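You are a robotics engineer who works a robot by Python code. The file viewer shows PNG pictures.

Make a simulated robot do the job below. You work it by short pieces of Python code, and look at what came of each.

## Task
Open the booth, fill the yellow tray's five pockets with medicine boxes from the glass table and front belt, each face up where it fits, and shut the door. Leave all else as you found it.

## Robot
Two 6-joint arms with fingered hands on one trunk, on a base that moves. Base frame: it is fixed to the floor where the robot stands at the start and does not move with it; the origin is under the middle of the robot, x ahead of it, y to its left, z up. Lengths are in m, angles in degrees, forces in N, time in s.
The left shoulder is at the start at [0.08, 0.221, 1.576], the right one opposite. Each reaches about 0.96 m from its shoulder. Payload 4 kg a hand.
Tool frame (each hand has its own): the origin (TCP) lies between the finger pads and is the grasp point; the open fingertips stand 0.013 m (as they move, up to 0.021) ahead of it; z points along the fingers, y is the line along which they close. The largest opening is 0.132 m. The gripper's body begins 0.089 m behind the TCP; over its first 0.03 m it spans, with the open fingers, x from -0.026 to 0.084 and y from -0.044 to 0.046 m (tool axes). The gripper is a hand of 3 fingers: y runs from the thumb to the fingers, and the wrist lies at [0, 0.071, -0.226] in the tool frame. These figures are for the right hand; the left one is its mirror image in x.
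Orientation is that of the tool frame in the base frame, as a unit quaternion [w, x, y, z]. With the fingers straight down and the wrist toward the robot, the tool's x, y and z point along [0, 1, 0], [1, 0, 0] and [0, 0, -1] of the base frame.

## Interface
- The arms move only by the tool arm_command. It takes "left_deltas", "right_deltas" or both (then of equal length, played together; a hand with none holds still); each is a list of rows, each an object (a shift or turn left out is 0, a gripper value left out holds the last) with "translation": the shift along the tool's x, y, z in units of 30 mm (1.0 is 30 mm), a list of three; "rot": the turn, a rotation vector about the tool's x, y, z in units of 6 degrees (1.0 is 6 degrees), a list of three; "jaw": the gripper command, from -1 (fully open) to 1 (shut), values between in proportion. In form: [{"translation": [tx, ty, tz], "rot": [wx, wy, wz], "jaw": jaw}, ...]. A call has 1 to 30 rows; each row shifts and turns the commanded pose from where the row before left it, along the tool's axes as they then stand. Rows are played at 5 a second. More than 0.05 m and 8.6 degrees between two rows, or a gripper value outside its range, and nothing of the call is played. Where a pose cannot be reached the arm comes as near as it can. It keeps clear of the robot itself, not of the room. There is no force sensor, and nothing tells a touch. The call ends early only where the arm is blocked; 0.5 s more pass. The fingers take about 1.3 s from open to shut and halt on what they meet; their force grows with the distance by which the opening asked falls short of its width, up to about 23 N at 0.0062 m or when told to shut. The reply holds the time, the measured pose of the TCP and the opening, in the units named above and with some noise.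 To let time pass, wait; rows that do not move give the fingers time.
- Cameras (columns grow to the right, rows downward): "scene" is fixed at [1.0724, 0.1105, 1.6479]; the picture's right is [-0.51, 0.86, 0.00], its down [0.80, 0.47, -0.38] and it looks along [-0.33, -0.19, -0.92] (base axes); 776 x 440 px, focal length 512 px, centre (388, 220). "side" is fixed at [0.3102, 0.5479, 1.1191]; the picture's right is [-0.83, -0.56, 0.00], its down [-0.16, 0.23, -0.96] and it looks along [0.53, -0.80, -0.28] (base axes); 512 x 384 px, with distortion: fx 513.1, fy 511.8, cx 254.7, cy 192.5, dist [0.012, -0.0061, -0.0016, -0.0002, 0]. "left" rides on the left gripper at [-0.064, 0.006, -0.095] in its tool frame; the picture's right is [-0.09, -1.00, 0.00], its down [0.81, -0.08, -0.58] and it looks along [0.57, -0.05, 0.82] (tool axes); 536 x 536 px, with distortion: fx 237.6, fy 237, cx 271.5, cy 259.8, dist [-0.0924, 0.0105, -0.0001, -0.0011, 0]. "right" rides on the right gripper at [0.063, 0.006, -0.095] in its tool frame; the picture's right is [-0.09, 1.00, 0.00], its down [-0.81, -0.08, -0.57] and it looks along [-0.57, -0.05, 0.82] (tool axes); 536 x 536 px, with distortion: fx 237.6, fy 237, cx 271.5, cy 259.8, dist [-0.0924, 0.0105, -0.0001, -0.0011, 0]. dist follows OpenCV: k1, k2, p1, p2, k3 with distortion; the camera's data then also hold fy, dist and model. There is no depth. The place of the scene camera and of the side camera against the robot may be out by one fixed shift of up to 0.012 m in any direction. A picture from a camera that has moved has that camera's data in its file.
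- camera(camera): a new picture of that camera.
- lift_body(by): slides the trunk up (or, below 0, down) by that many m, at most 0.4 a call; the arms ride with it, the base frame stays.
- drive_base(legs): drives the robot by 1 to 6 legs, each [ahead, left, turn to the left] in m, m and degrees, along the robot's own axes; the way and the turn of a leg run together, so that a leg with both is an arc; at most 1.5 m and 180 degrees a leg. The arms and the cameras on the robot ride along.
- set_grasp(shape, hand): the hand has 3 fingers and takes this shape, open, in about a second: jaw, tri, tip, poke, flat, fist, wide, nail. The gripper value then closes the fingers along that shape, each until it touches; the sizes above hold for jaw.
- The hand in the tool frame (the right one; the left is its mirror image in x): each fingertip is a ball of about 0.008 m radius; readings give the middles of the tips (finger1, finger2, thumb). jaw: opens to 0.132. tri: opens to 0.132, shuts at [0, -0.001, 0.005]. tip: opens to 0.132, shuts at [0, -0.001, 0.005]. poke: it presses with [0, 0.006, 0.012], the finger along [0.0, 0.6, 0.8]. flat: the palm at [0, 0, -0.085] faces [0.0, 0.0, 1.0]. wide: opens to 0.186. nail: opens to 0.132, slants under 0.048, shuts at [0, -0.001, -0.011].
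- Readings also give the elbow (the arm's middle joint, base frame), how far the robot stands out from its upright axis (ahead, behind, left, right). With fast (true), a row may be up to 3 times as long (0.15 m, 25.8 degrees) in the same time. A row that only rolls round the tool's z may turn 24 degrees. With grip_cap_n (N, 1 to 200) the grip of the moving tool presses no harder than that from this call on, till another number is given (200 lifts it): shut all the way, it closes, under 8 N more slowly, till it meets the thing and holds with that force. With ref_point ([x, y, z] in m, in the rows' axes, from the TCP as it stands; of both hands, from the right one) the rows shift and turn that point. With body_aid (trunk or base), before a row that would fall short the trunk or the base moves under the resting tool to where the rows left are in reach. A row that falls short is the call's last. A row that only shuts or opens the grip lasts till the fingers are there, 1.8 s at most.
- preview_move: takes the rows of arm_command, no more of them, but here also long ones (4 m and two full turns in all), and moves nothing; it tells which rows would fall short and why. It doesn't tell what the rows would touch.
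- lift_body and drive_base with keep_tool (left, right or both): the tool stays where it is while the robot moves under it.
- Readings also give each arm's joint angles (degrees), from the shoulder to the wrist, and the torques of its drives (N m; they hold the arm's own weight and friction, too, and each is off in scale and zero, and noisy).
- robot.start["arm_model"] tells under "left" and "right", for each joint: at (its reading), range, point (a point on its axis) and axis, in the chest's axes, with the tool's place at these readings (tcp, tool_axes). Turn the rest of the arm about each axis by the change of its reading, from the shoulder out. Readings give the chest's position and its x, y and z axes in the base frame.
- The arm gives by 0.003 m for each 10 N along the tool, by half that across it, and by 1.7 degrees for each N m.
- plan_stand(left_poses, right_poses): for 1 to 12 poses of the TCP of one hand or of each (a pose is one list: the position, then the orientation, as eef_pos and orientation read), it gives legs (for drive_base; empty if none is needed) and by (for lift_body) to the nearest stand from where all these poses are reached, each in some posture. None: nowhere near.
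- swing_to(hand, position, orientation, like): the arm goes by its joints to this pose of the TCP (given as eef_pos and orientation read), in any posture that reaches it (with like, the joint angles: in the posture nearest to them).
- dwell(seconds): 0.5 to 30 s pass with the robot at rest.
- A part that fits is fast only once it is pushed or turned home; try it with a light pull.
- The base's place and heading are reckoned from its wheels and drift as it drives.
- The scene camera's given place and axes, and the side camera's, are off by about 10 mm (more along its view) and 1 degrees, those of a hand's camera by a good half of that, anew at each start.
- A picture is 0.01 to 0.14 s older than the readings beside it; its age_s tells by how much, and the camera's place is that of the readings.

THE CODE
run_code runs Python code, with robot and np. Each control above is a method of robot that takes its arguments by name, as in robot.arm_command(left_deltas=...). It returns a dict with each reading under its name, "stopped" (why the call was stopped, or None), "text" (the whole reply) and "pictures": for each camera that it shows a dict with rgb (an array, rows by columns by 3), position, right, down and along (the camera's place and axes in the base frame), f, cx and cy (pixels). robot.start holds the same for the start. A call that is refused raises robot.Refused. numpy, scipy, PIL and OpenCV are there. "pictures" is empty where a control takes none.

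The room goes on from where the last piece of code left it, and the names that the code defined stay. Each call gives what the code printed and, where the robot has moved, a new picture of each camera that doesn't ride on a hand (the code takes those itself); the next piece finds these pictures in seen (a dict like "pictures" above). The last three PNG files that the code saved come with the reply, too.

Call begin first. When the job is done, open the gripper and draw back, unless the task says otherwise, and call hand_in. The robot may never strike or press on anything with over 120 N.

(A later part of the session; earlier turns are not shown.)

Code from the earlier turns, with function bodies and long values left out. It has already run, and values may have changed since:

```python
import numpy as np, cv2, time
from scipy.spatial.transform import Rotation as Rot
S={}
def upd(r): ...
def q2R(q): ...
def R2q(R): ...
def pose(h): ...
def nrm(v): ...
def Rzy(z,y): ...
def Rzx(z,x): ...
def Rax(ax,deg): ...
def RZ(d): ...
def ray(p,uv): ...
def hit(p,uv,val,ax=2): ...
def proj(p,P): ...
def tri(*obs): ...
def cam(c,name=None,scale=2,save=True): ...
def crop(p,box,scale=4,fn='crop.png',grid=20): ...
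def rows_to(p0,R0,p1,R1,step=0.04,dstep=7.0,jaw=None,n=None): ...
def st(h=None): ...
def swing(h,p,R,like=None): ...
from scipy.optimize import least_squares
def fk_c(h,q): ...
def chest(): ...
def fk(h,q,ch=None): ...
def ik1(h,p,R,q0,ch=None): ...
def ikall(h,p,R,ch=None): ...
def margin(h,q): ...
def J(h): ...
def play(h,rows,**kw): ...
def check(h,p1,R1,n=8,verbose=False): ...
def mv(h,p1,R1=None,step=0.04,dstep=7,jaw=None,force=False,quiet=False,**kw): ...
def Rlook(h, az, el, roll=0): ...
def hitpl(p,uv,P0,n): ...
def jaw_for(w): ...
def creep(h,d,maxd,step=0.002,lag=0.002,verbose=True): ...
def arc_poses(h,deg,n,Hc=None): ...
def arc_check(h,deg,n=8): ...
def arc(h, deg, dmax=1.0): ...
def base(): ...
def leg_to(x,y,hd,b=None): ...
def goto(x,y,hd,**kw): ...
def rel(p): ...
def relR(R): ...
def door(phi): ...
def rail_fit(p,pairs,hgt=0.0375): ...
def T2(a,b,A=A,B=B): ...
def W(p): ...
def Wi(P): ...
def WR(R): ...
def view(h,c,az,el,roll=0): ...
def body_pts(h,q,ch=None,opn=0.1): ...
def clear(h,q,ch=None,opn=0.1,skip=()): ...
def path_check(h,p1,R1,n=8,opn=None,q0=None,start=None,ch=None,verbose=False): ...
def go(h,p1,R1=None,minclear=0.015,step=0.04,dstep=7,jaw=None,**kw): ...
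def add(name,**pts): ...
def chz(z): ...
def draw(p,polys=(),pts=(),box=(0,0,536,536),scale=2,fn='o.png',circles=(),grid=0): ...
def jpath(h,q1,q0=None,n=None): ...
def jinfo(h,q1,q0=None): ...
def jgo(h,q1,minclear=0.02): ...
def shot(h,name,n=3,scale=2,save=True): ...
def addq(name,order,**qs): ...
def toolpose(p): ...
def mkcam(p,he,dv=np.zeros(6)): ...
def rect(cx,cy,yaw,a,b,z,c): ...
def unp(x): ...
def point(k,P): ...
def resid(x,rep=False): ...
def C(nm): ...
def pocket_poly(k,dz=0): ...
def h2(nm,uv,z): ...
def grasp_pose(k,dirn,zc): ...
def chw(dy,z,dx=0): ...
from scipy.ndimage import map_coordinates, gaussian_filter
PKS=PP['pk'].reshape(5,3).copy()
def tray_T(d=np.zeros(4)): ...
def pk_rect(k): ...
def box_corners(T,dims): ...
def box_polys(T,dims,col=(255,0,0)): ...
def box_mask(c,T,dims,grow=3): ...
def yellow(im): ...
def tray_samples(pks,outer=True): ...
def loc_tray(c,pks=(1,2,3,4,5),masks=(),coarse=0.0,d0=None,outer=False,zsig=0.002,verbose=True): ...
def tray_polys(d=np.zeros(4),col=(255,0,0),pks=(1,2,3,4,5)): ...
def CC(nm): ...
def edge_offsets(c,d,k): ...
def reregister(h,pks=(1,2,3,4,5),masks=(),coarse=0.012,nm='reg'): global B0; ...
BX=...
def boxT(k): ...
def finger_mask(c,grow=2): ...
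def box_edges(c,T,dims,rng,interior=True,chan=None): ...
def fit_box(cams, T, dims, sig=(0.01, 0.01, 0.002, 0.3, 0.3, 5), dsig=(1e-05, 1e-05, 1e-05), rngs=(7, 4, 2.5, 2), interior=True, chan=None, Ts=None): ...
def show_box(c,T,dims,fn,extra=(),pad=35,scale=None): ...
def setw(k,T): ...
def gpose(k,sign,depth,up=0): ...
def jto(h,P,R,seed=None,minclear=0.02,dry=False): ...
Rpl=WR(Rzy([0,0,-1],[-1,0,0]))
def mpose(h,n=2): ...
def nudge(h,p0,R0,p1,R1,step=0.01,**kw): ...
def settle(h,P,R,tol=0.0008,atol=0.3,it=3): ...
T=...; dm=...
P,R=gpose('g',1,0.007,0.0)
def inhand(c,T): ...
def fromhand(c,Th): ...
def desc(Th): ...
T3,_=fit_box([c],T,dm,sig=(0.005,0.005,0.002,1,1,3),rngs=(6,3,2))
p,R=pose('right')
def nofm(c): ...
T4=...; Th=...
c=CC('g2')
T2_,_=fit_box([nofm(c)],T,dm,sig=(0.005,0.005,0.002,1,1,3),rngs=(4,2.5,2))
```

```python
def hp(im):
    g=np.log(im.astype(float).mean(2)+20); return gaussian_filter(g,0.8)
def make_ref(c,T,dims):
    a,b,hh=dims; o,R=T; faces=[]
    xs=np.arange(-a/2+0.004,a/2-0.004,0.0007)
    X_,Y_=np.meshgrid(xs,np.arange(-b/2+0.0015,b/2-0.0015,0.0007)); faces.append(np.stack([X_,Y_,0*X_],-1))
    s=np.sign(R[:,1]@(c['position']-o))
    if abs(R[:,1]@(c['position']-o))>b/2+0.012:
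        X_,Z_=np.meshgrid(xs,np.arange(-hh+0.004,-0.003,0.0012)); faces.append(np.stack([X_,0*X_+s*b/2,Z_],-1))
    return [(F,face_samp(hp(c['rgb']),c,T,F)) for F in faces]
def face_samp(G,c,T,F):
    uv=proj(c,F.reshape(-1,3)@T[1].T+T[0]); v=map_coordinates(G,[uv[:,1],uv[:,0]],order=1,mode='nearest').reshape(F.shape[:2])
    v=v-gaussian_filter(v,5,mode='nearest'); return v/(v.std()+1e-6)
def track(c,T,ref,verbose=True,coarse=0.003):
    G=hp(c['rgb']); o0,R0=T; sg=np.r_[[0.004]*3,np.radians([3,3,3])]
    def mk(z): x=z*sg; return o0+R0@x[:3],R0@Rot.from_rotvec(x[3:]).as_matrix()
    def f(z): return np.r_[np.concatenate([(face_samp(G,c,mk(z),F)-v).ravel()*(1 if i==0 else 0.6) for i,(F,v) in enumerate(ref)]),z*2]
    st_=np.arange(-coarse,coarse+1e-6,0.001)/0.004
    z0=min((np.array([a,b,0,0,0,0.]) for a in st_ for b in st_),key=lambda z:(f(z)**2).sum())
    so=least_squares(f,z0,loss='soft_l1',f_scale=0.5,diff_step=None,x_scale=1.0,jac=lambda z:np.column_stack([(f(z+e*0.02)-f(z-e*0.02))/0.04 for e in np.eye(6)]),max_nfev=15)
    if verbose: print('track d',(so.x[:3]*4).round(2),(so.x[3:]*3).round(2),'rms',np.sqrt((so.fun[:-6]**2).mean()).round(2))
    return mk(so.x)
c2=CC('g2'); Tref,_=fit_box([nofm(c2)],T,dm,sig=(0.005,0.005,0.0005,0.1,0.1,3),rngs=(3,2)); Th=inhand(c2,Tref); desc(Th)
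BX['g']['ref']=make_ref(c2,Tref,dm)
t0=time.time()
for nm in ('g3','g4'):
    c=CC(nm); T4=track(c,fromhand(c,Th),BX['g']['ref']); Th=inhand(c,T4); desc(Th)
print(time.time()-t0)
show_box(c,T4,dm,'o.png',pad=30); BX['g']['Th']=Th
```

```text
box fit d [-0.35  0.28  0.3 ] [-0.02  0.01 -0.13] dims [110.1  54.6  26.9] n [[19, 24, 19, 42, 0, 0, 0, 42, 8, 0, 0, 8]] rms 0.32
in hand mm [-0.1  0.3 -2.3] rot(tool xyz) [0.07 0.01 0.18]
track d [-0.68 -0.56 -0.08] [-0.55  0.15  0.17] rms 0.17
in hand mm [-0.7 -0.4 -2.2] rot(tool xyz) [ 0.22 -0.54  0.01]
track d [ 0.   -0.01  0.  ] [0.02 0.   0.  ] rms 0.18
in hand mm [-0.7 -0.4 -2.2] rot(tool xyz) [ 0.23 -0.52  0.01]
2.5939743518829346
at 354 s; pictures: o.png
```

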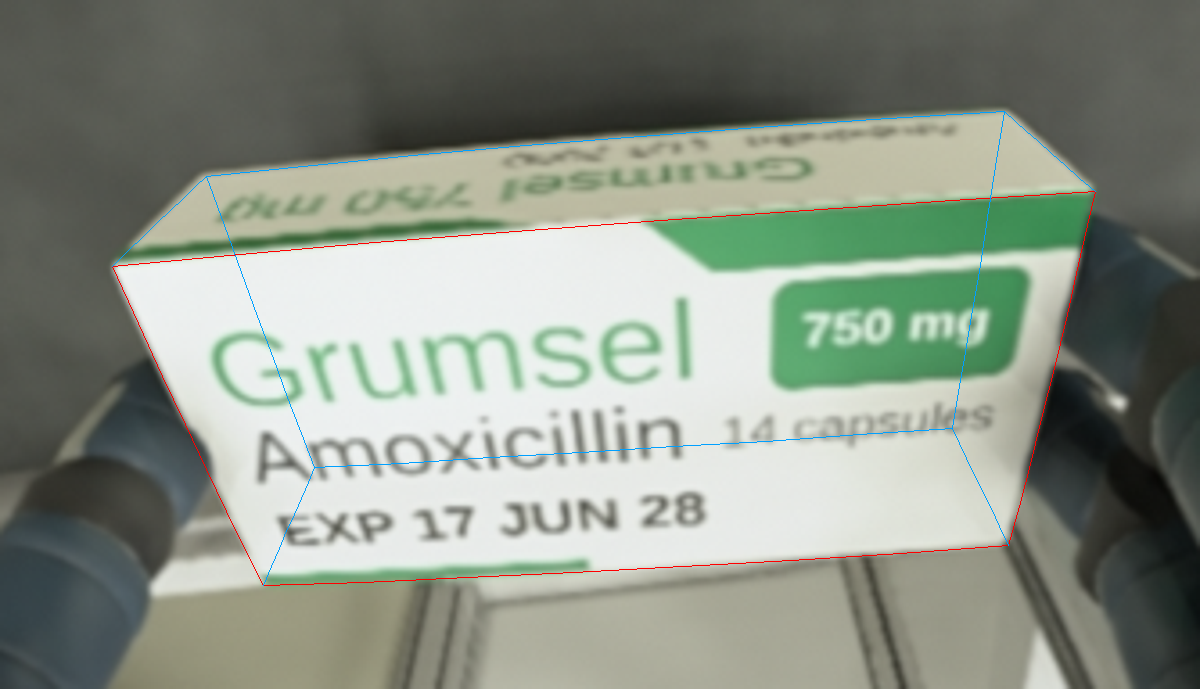

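```python
PLACED={}
def slot_T(k,pk,gap,d=np.zeros(4),flip=None,off=(0,0,0)):
    o,R=tray_T(d); f=BX[k].get('flip',0) if flip is None else flip
    return o+R@np.array([off[0],PKS[pk-1,0]+off[1],gap+BX[k]['dims'][2]]),R@RZ(180*f+off[2])
def tool_for(k,T):
    Th=BX[k]['Th']; R=T[1]@Th[1].T; return T[0]-R@Th[0],R
def others(c): return [box_mask(c,slot_T(k,pk,-0.01),BX[k]['dims'],3) for k,pk in PLACED.items()]
def measure(h,k,pk,nm='m',n=2,show=True,coarse=0.0):
    shot(h,nm,n=n,save=False); c=CC(nm); b=BX[k]
    T=track(c,fromhand(c,b['Th']),b['ref'],verbose=False,coarse=0.002); Th=inhand(c,T)
    mvd=np.linalg.norm(Th[0]-b['Th'][0])*1000; rt=np.degrees(Rot.from_matrix(Th[1]@b['Th'][1].T).magnitude()); b['Th']=Th
    d=loc_tray(c,[j for j in range(1,6) if j not in PLACED.values()],[box_mask(c,T,b['dims'],3),finger_mask(c)]+others(c),coarse=coarse,d0=b.get('d'))
    b['d']=d; o,R=slot_T(k,pk,0,d); Rt=tray_T(d)[1]
    bot=T[0]-T[1][:,2]*b['dims'][2]; e=Rt.T@(bot-(o-[0,0,b['dims'][2]])); rv=np.degrees(Rt.T@Rot.from_matrix(T[1]@R.T).as_rotvec())
    cs=(box_corners(T,b['dims'])[4:]-(o-[0,0,b['dims'][2]]))@Rt
    mg=[PKS[pk-1,1]/2-cs[:,0].max(),PKS[pk-1,1]/2+cs[:,0].min(),PKS[pk-1,2]/2-cs[:,1].max(),PKS[pk-1,2]/2+cs[:,1].min()]
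    print('  bottom vs rim centre mm',(e*1000).round(1),'rot',rv.round(2),'margins B F L R',(np.array(mg)*1000).round(1),'slip',round(mvd,2),round(rt,2))
    if show: show_box(c,T,b['dims'],nm+'.png',extra=tray_polys(d,(0,140,0)),pad=45)
    return dict(c=c,T=T,d=d,e=e,rv=rv,mg=np.array(mg),slip=(mvd,rt))
def correct(h,k,pk,m,gap,gain=1.0,rot=True,off=(0,0,0),step=0.004):
    c=m['c']; P,R=tool_for(k,slot_T(k,pk,gap,m['d'],off=off))
    rv=Rot.from_matrix(R@c['R'].T).as_rotvec()*(gain if rot else 0); R1=Rot.from_rotvec(rv).as_matrix()@c['R']
    # keep the bottom centre on target
    b=BX[k]; bt=b['Th'][0]-b['Th'][1][:,2]*b['dims'][2]; tgt=P+R@bt; cur=c['tcp']+c['R']@bt; dl=tgt-cur; dl[:2]*=gain
    r=nudge(h,c['tcp'],c['R'],cur+dl-R1@bt,R1,step=step)
    if r['stopped']: raise RuntimeError(r['stopped'])
def setflip(k):
    for f in (0,1):
        if tool_for(k,slot_T(k,1,0,flip=f))[1][:,1]@Rpl[:,1]>0: BX[k]['flip']=f
setflip('g')
go('right',W([0.52,-0.28,0.82]),RZ(-60)@Rpl,step=0.03)
go('right',W([0.56,-0.2,0.96]),RZ(-30)@Rpl,step=0.03)
go('right',W([0.75,-0.105,0.96]),RZ(-3)@Rpl,step=0.03)
P,R=tool_for('g',slot_T('g',4,0.015)); go('right',P,R,step=0.02)
m=measure('right','g',4)
```

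```text
right W [ 0.52   -0.2792  0.8211] err [-0.0001  0.0008  0.0011] ang 0.2 open 0.1036 J [-10.1, 8.4, 0.0, 110.9, -38.0, -100.2, -123.6] (0.054, 'fing-guide')
right W [ 0.5601 -0.1995  0.9594] err [ 0.      0.0005 -0.0006] ang 0.3 open 0.1039 J [-16.8, 24.0, 0.0, 115.6, -29.5, -107.3, -150.6] (0.087, 'thumb-sens')
right W [ 0.7502 -0.1068  0.959 ] err [ 0.0004 -0.0017 -0.001 ] ang 0.4 open 0.1039 J [-17.5, 48.5, 0.0, 69.9, -13.3, -80.1, -161.7] (0.041, 'thumb-sens')
right W [ 0.7821 -0.1053  0.8846] err [0.0002 0.0008 0.0007] ang 0.2 open 0.1039 J [-16.6, 51.1, 0.0, 52.2, -11.7, -65.0, -163.1] (0.042, 'thumb-table')
tray d(mm,mm,deg,mm) [ 0.78 -0.8  -0.19 -0.06] n 208 rms px 0.31
  bottom vs rim centre mm [-1.7  1.9 15.9] rot [-0.13  0.26  0.21] margins B F L R [ 3.3 -0.2 -0.   3.8] slip 0.45 0.21
at 362 s; pictures: scene, side, m.png
```

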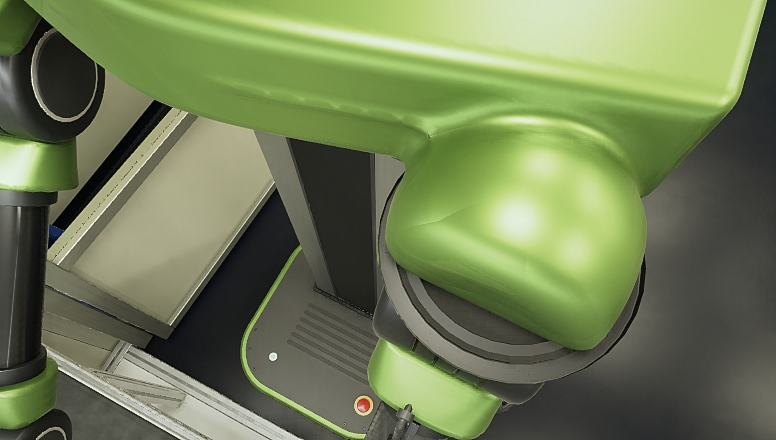

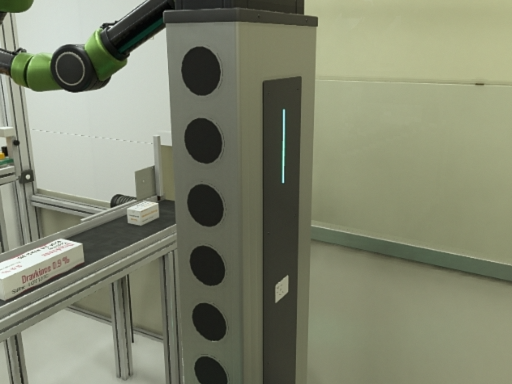

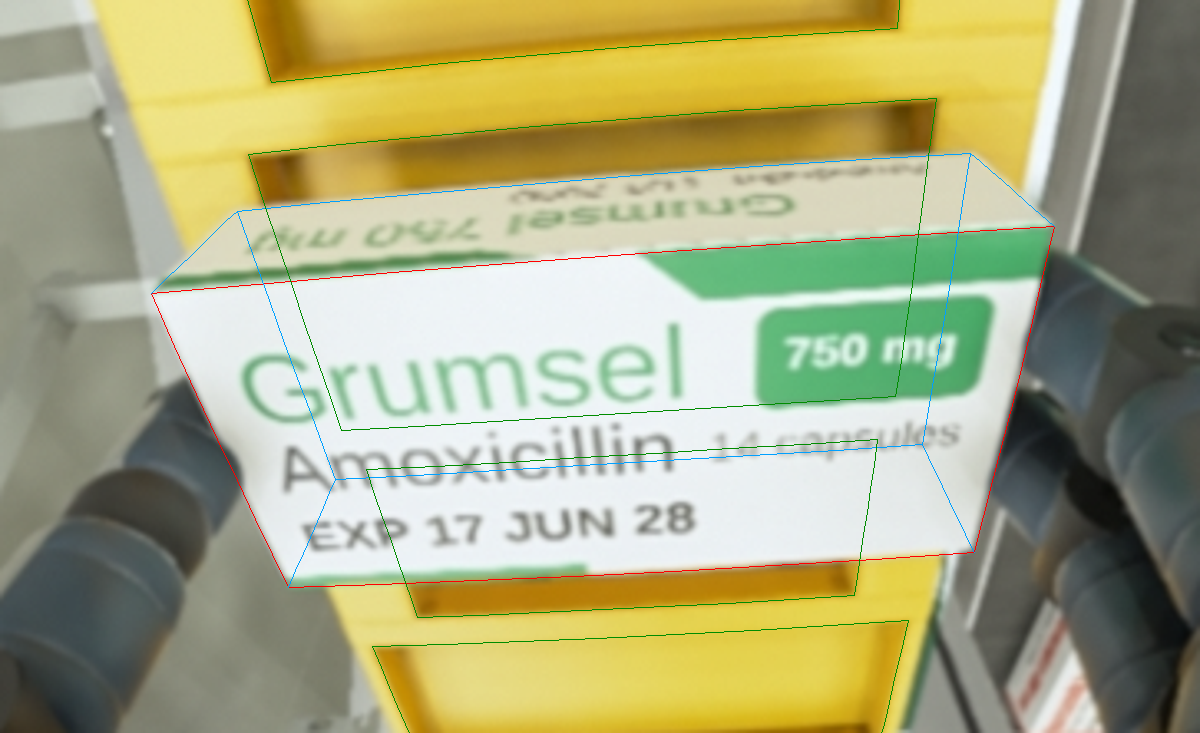

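```python
def align(h,k,pk,m,gap,it=6,need=0.0010):
    for i in range(it):
        correct(h,k,pk,m,gap,gain=0.8,rot=np.abs(m['rv']).max()>0.3)
        m=measure(h,k,pk)
        if m['mg'].min()>need and abs(m['e'][2]-gap)<0.002: break
    return m
m=align('right','g',4,m,0.006,it=1)
m=align('right','g',4,m,0.003)
```

```text
tray d(mm,mm,deg,mm) [ 0.66 -0.89 -0.21  0.09] n 204 rms px 0.33
  bottom vs rim centre mm [-0.2  0.   6.3] rot [-0.17  0.28  0.22] margins B F L R [1.7 1.3 1.8 1.9] slip 0.01 0.01
tray d(mm,mm,deg,mm) [ 0.91 -0.11 -0.21  0.58] n 208 rms px 0.35
  bottom vs rim centre mm [0.4 0.3 3.2] rot [-0.15  0.28  0.22] margins B F L R [1.2 1.9 1.6 2.1] slip 0.0 0.01
at 366 s; pictures: scene, side, m.png
```

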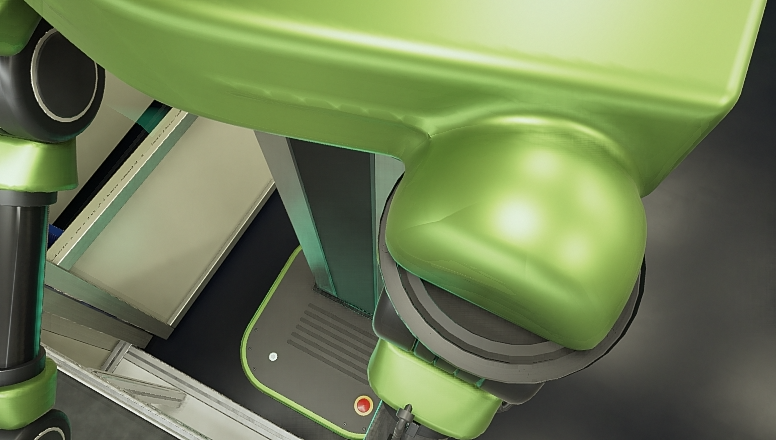

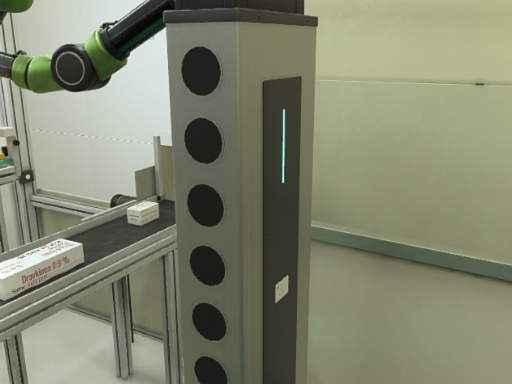

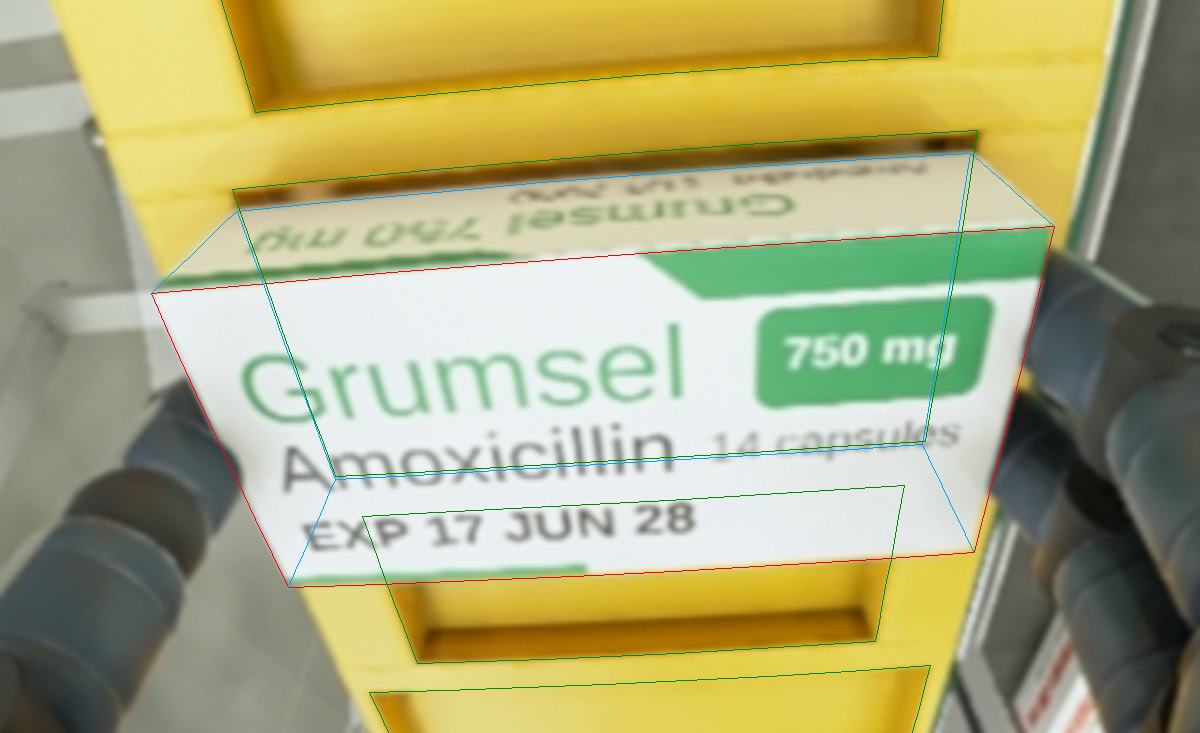

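```python
def insert(h,k,pk,m,gaps=(-0.002,-0.006,-0.009)):
    for g in gaps:
        correct(h,k,pk,m,g,gain=0.6,rot=False,step=0.003)
        m=measure(h,k,pk)
        if m['slip'][0]>0.6 or m['slip'][1]>0.8 or m['e'][2]>g+0.0018: print('HALT'); break
    return m
m=insert('right','g',4,m)
```

```text
tray d(mm,mm,deg,mm) [ 0.99 -0.1  -0.22  0.51] n 195 rms px 0.3
  bottom vs rim centre mm [-0.2 -0.2 -2.2] rot [-0.09  0.27  0.22] margins B F L R [1.7 1.3 2.  1.7] slip 0.0 0.01
tray d(mm,mm,deg,mm) [ 1.46 -0.79 -0.21  0.2 ] n 214 rms px 0.38
  bottom vs rim centre mm [-0.1  0.  -5.8] rot [0.03 0.23 0.17] margins B F L R [1.6 1.5 1.9 1.9] slip 0.01 0.19
tray d(mm,mm,deg,mm) [ 0.54 -0.8  -0.22 -0.57] n 207 rms px 0.38
  bottom vs rim centre mm [ 0.1  0.1 -8.5] rot [0.05 0.23 0.18] margins B F L R [1.5 1.6 1.9 2. ] slip 0.01 0.03
at 372 s; pictures: scene, side, m.png
```

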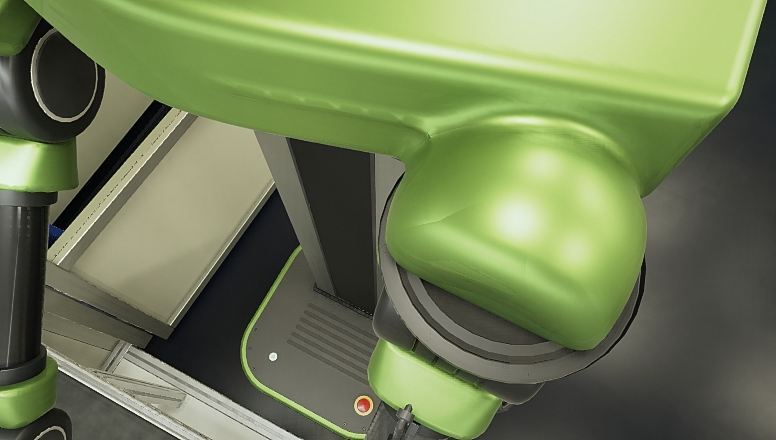

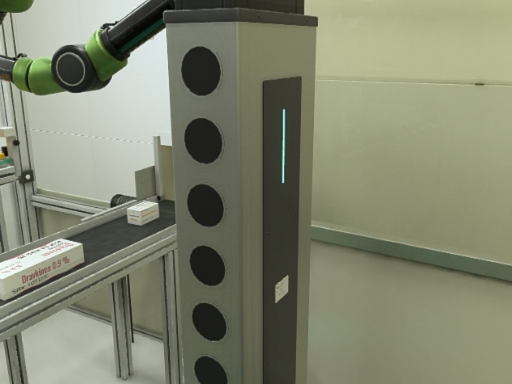

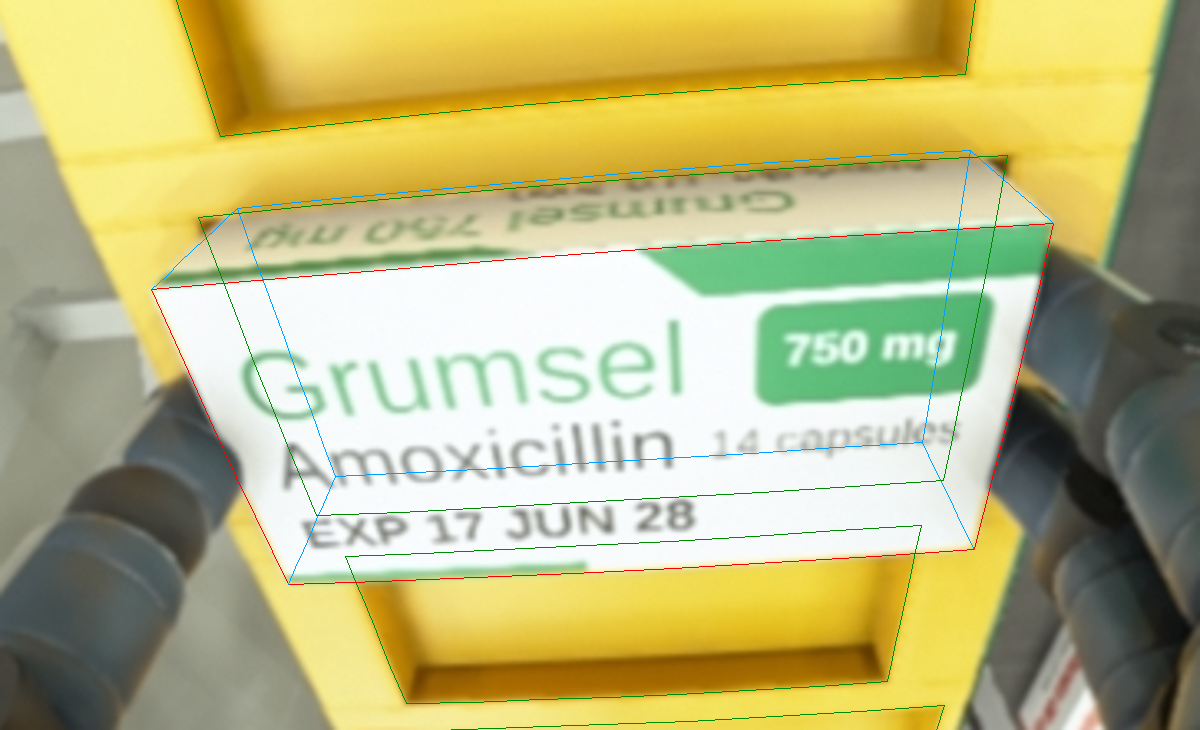

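```python
def release(h,k,pk,w,up=0.07):
    play(h,[{'jaw':w}]); upd(robot.dwell(seconds=0.5)); print('open',S[h+'_opening'],S[h+'_fingertips'])
    m=measure(h,k,pk,nm='rel')
    p,R=pose(h); nudge(h,p,R,p+[0,0,0.02],R,step=0.007); p,R=pose(h); go(h,p+[0,0,up-0.02],R,step=0.02,minclear=0.0)
    PLACED[k]=pk; shot(h,'after'); return m
m=release('right','g',4,jaw_for(0.126))
```

```text
open 0.1251 [[0.0119, 0.0715, 0.0049], [-0.0127, 0.0712, 0.0053], [0.0002, -0.0717, 0.0042]]
tray d(mm,mm,deg,mm) [ 0.56 -0.83 -0.24 -0.52] n 195 rms px 0.41
  bottom vs rim centre mm [ -0.1  -0.7 -11.7] rot [ 0.04 -0.03  0.03] margins B F L R [1.7 1.5 2.7 1.4] slip 3.3 0.31
right W [ 0.7837 -0.1071  0.9301] err [ 0.0002 -0.0005  0.0004] ang 0.1 open 0.1251 J [-16.5, 53.1, 0.0, 56.0, -11.1, -70.7, -164.5] (0.044, 'thumb-table')
at 378 s; pictures: scene, side, rel.png, after.png
```

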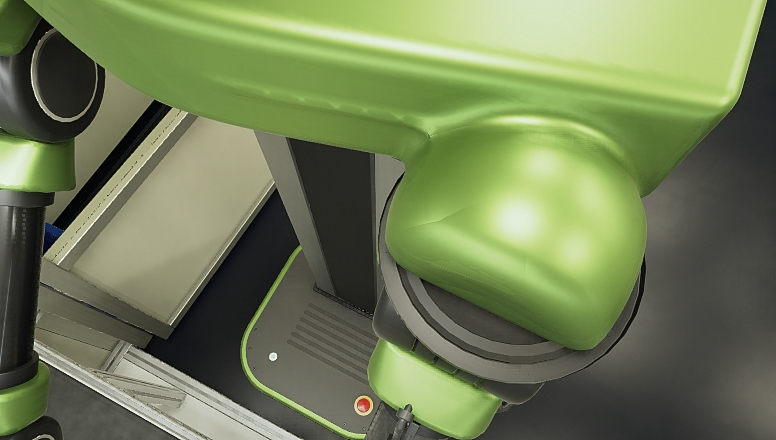

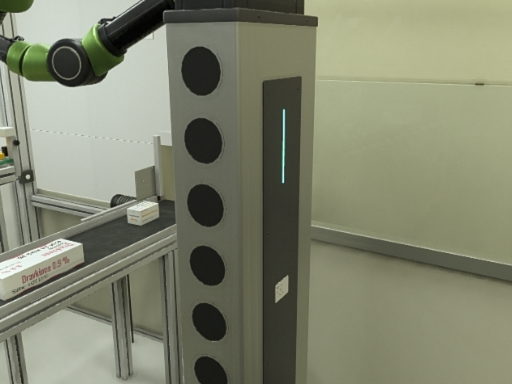

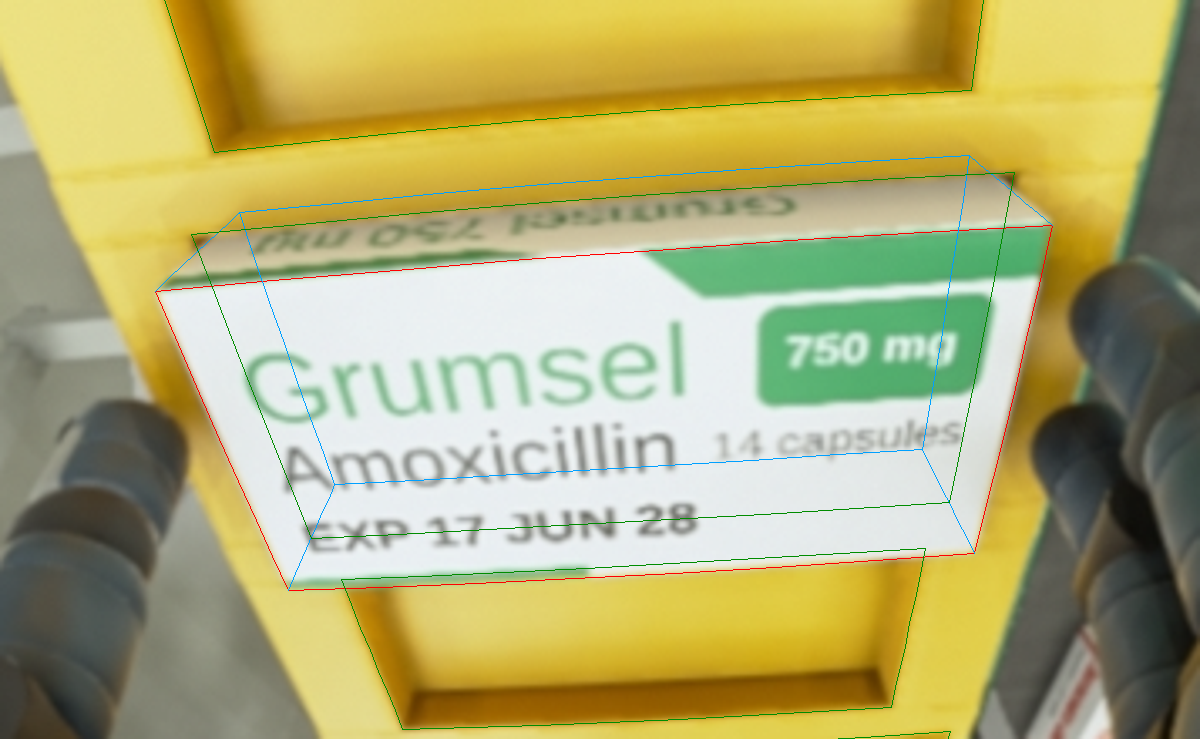

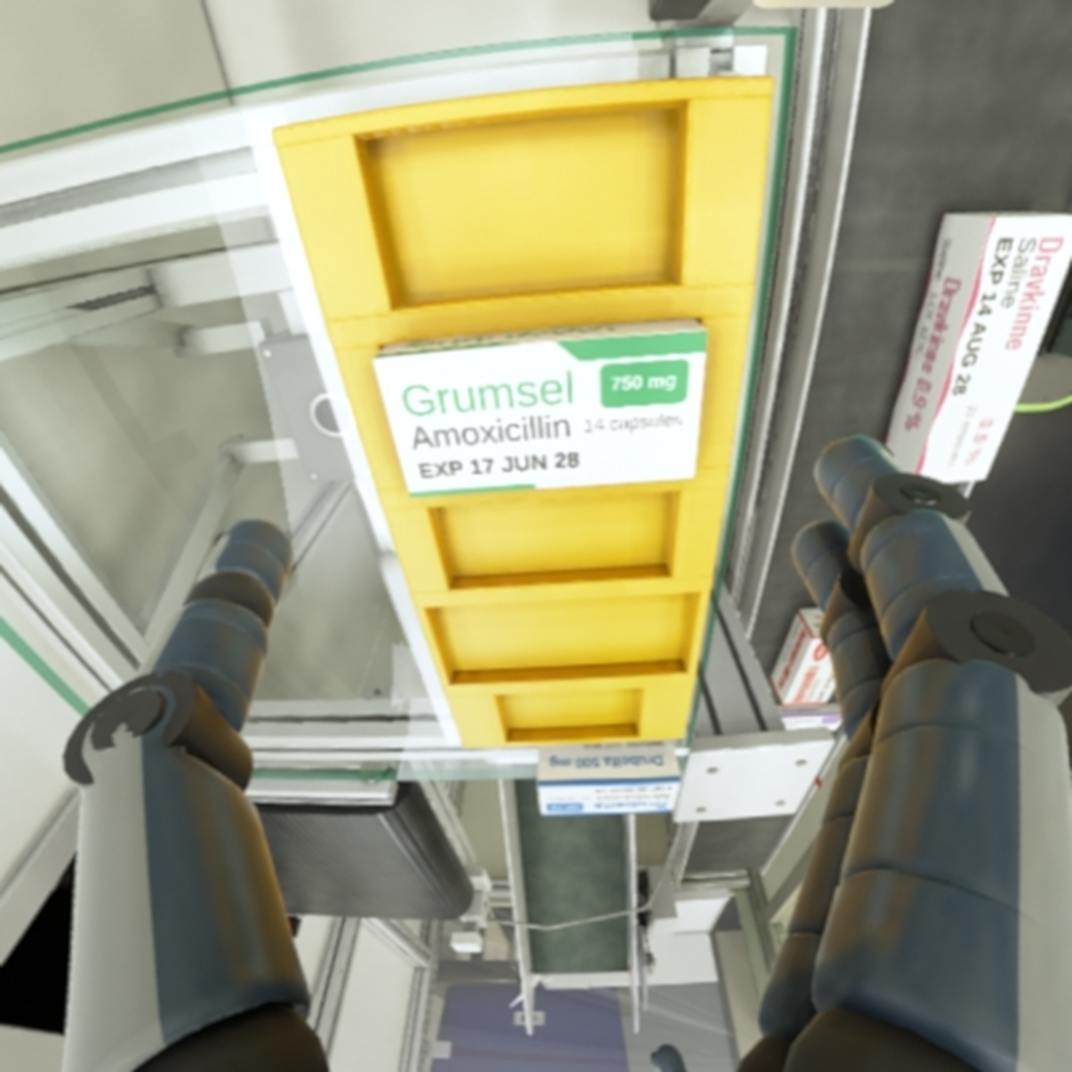

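```python
go('right',W([0.75,-0.11,0.98]),RZ(-5)@Rpl)
go('right',W([0.58,-0.29,0.98]),RZ(-30)@Rpl,jaw=-1)
def chain(h,wps,opn=None,ch=None,q=None,start=None):
    q=J(h) if q is None else q; s=start or pose(h)
    for P,R in wps:
        c=path_check(h,P,R,q0=q,start=s,opn=opn,ch=ch); print(Wi(P),c); q=c['q']; s=(np.array(P),R)
BX['v']['w'][2]=0.6365
wps=[(W([0.50,0.30,0.95]),RZ(45)@Rpl),(W([0.45,0.36,0.79]),RZ(85)@Rpl),(W([0.44,0.44,0.71]),RZ(125)@Rpl),gpose('v',1,0.006,0.035),gpose('v',1,0.006,0)]
chain('left',wps); st('left')
```

```text
right W [ 0.7505 -0.1089  0.9807] err [0.0004 0.0011 0.0007] ang 0.2 open 0.1251 J [-17.4, 50.1, 0.0, 70.6, -14.0, -82.8, -161.1] (0.078, 'fing-sens')
right W [ 0.5792 -0.2904  0.9801] err [-0.0008 -0.0005  0.0001] ang 0.1 open 0.1313 J [-4.6, 26.4, 0.0, 116.3, -22.3, -106.6, -159.1] (0.056, 'thumb-sens')
[0.5  0.3  0.95] {'err': 0.0, 'margin': 9.4, 'jump': 5, 'clear': (0.092, 'palm-scan'), 'q': array([  15.,   16.,    0.,  126.,  -20., -105., -161.])}
[0.45 0.36 0.79] {'err': 0.0, 'margin': 11.8, 'jump': 5, 'clear': (0.092, 'wrist-scan'), 'q': array([  21.,    4.,    0.,  111.,  -36.,  -94., -125.])}
[0.44 0.44 0.71] {'err': 0.0, 'margin': 14.7, 'jump': 4, 'clear': (0.071, 'fing-plate'), 'q': array([  30.,   12.,    0.,   87.,  -41., -100.,  -92.])}
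[0.4381 0.4774 0.67  ] {'err': 0.0036, 'margin': 0.0, 'jump': 6, 'clear': (0.036, 'fing-belt'), 'q': array([  37.,   26.,    0.,   60.,  -28., -115.,  -46.])}
[0.4381 0.4774 0.635 ] {'err': 0.0003, 'margin': 0.0, 'jump': 1, 'clear': (0.004, 'thumb-belt'), 'q': array([  37.,   27.,    0.,   52.,  -27., -110.,  -43.])}
left [1.5658, 0.2957, 0.9999] [0.004, 0.945, -0.326, 0.0] open 0.1318 J [0.3, 40.5, 0.0, 93.4, -27.4, -101.7, -148.6] elb [1.2488, 0.2065, 1.0185]
t 381.1 base [0.9257, -0.0568, 6.7] chest [0.9295, -0.0543, 1.2785] out [0.747, 0.29, 0.341, 0.3] stopped None
at 381 s; pictures: scene, side
```

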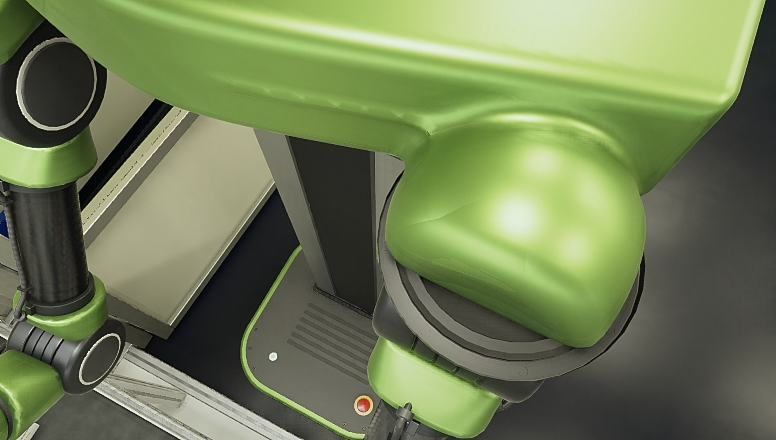

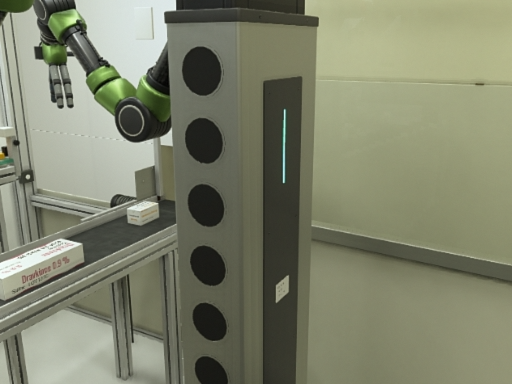

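```python
upd(robot.lift_body(by=0.04))
chain('left',wps)
for P,R in wps[:3]: go('left',P,R,step=0.03)
shot('left','v0'); c=CC('v0')
T,dm=fit_box([c],boxT('v'),BX['v']['dims'],sig=(0.01,0.01,0.001,0.1,0.1,5),dsig=(0.002,0.002,0.002))
show_box(c,T,dm,'o.png')
```

```text
[0.5  0.3  0.95] {'err': 0.0, 'margin': 12.5, 'jump': 5, 'clear': (0.092, 'palm-scan'), 'q': array([  15.,   12.,    0.,  123.,  -19.,  -99., -159.])}
[0.45 0.36 0.79] {'err': 0.0, 'margin': 17.3, 'jump': 5, 'clear': (0.092, 'wrist-scan'), 'q': array([  21.,    2.,    0.,  106.,  -35.,  -89., -121.])}
[0.44 0.44 0.71] {'err': 0.0, 'margin': 19.9, 'jump': 4, 'clear': (0.071, 'fing-plate'), 'q': array([ 30.,  13.,   0.,  80., -40., -95., -87.])}
[0.4381 0.4774 0.67  ] {'err': 0.0, 'margin': 6.6, 'jump': 6, 'clear': (0.039, 'thumb-belt'), 'q': array([  37.,   28.,    0.,   51.,  -26., -108.,  -43.])}
[0.4381 0.4774 0.635 ] {'err': 0.0, 'margin': 7.5, 'jump': 2, 'clear': (0.004, 'thumb-belt'), 'q': array([  37.,   31.,    0.,   38.,  -25., -100.,  -39.])}
left W [0.4985 0.2996 0.9496] err [-0.0014 -0.0006 -0.0004] ang 0.2 open 0.1318 J [14.8, 11.9, 0.0, 123.9, -19.4, -99.2, -159.1] (0.092, 'palm-scan')
left W [0.4516 0.3606 0.7914] err [0.0015 0.0008 0.0014] ang 0.4 open 0.1318 J [20.6, 2.2, 0.0, 106.5, -35.8, -89.0, -120.9] (0.093, 'thumb-plate')
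left W [0.4392 0.4406 0.7094] err [-0.0009  0.0005 -0.0006] ang 0.1 open 0.1318 J [30.1, 12.1, 0.0, 80.5, -39.9, -95.2, -87.6] (0.07, 'fing-plate')
box fit d [0.38 2.53 0.01] [-0.01  0.   -0.4 ] dims [104.5  40.4  28.7] n [[14, 39, 14, 39, 0, 39, 0, 0, 0, 4, 9, 0]] rms 0.35
at 390 s; pictures: scene, side, v0.png, o.png
```

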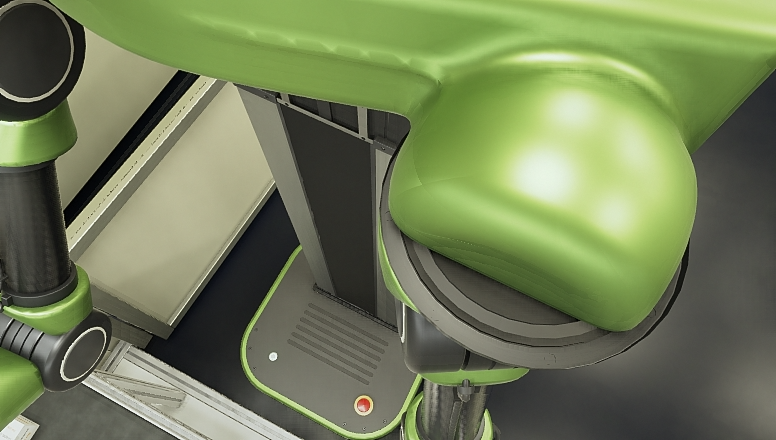

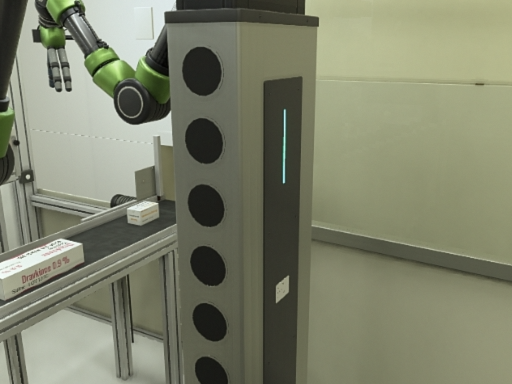

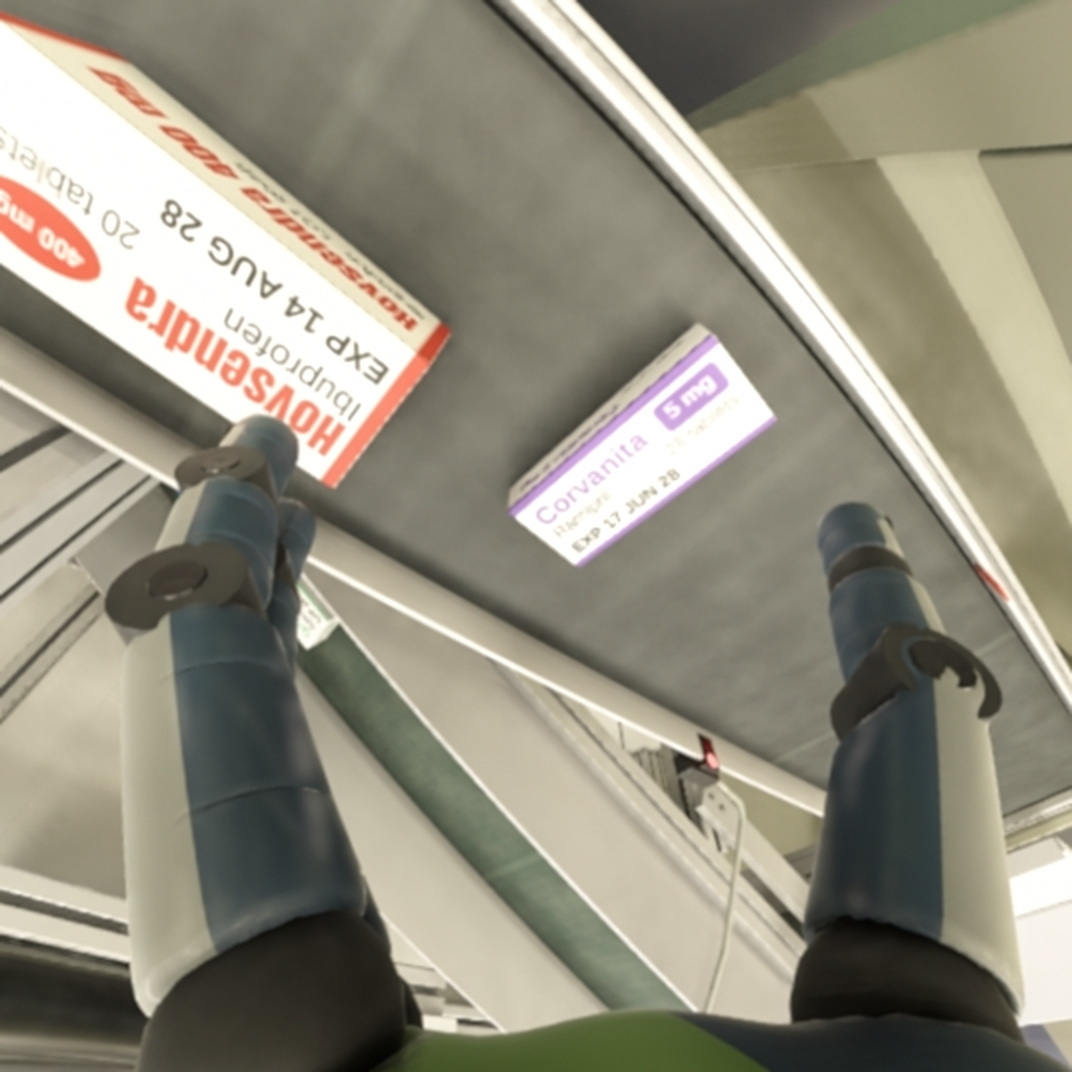

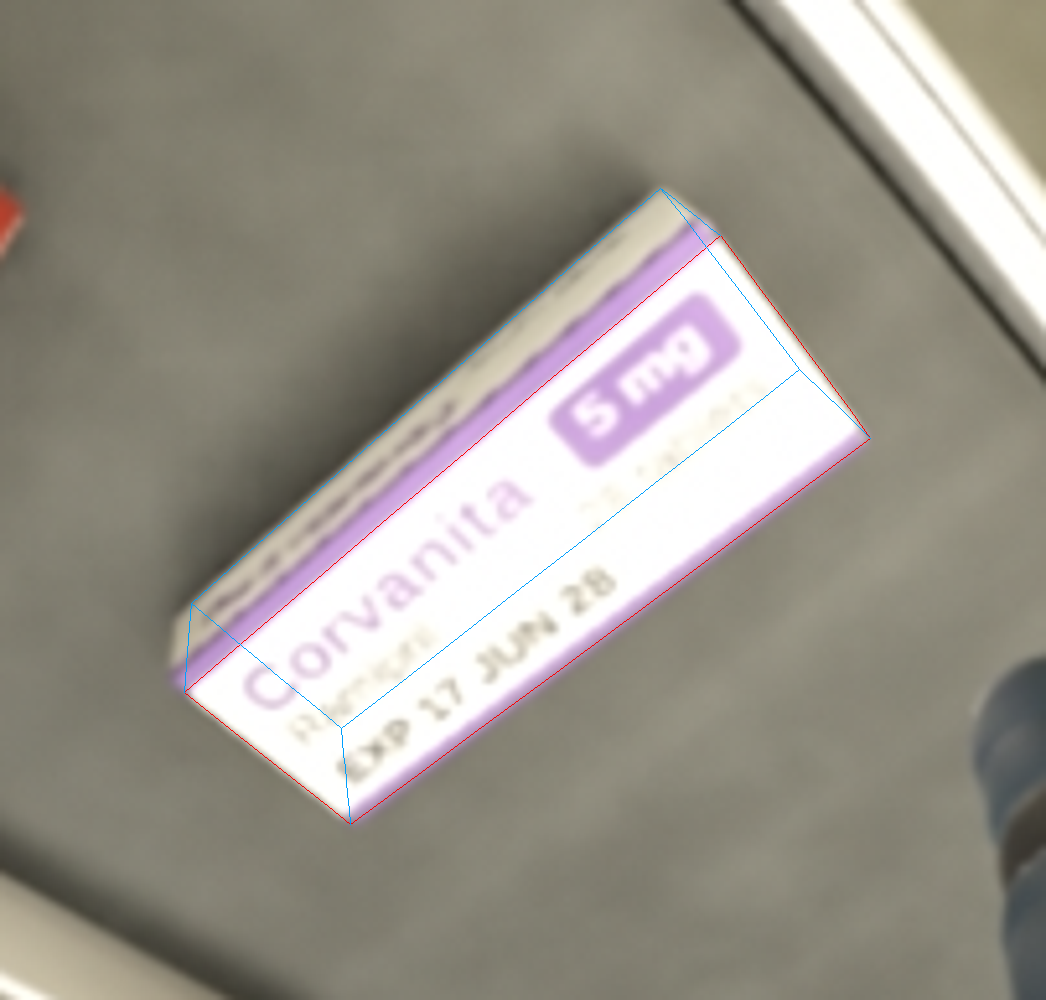

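```python
BX['v']['dims']=np.array([0.1048,0.0447,0.0215])
T,dm=fit_box([c],boxT('v'),BX['v']['dims'],sig=(0.01,0.01,0.001,0.1,0.1,5),dsig=(0.001,0.001,0.001),interior=False); setw('v',T)
P,R=gpose('v',1,0.006,0.035); go('left',P,R,step=0.02,dstep=5); settle('left',P,R,it=2)
shot('left','v1'); 
T,dm=fit_box([CC('v0'),CC('v1')],boxT('v'),BX['v']['dims'],sig=(0.01,0.01,0.002,0.1,0.1,5),dsig=(0.002,0.002,0.002),interior=False,rngs=(4,2.5,2)); setw('v',T)
show_box(CC('v1'),T,dm,'o.png'); st('left')
```

```text
box fit d [ 0.59  1.29 -0.32] [ 0.    0.   -0.36] dims [104.6  43.3  21.2] n [[15, 0, 15, 39, 0, 39, 0, 0, 0, 5, 6, 0]] rms 0.25
v [ 0.4388  0.4787  0.6362 -4.7998]
left W [0.4389 0.4772 0.6688] err [ 0.0004 -0.0014 -0.0009] ang 0.2 open 0.1318 J [36.9, 27.3, 0.0, 51.2, -26.5, -108.5, -43.1] (0.039, 'thumb-belt')
settled 1 err mm [ 0.2 -0.3 -0.1] deg 0.17
box fit d [ 0.54 -0.16 -1.94] [-0.   -0.    0.09] dims [105.6  44.7  18.8] n [[15, 0, 15, 40, 0, 40, 0, 0, 0, 5, 5, 0], [15, 0, 15, 40, 0, 40, 0, 0, 0, 5, 5, 0]] rms 0.58
v [ 0.4393  0.4785  0.6342 -4.7124]
left [1.2948, 0.5398, 0.6696] [0.001, 0.693, 0.721, -0.001] open 0.1318 J [37.0, 27.5, 0.0, 51.0, -26.5, -108.4, -43.3] elb [1.1267, 0.3156, 1.0012]
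t 396.7 base [0.9257, -0.0568, 6.7] chest [0.9289, -0.0549, 1.3194] out [0.661, 0.29, 0.602, 0.299] stopped None
at 397 s; pictures: scene, side, v1.png, o.png
```

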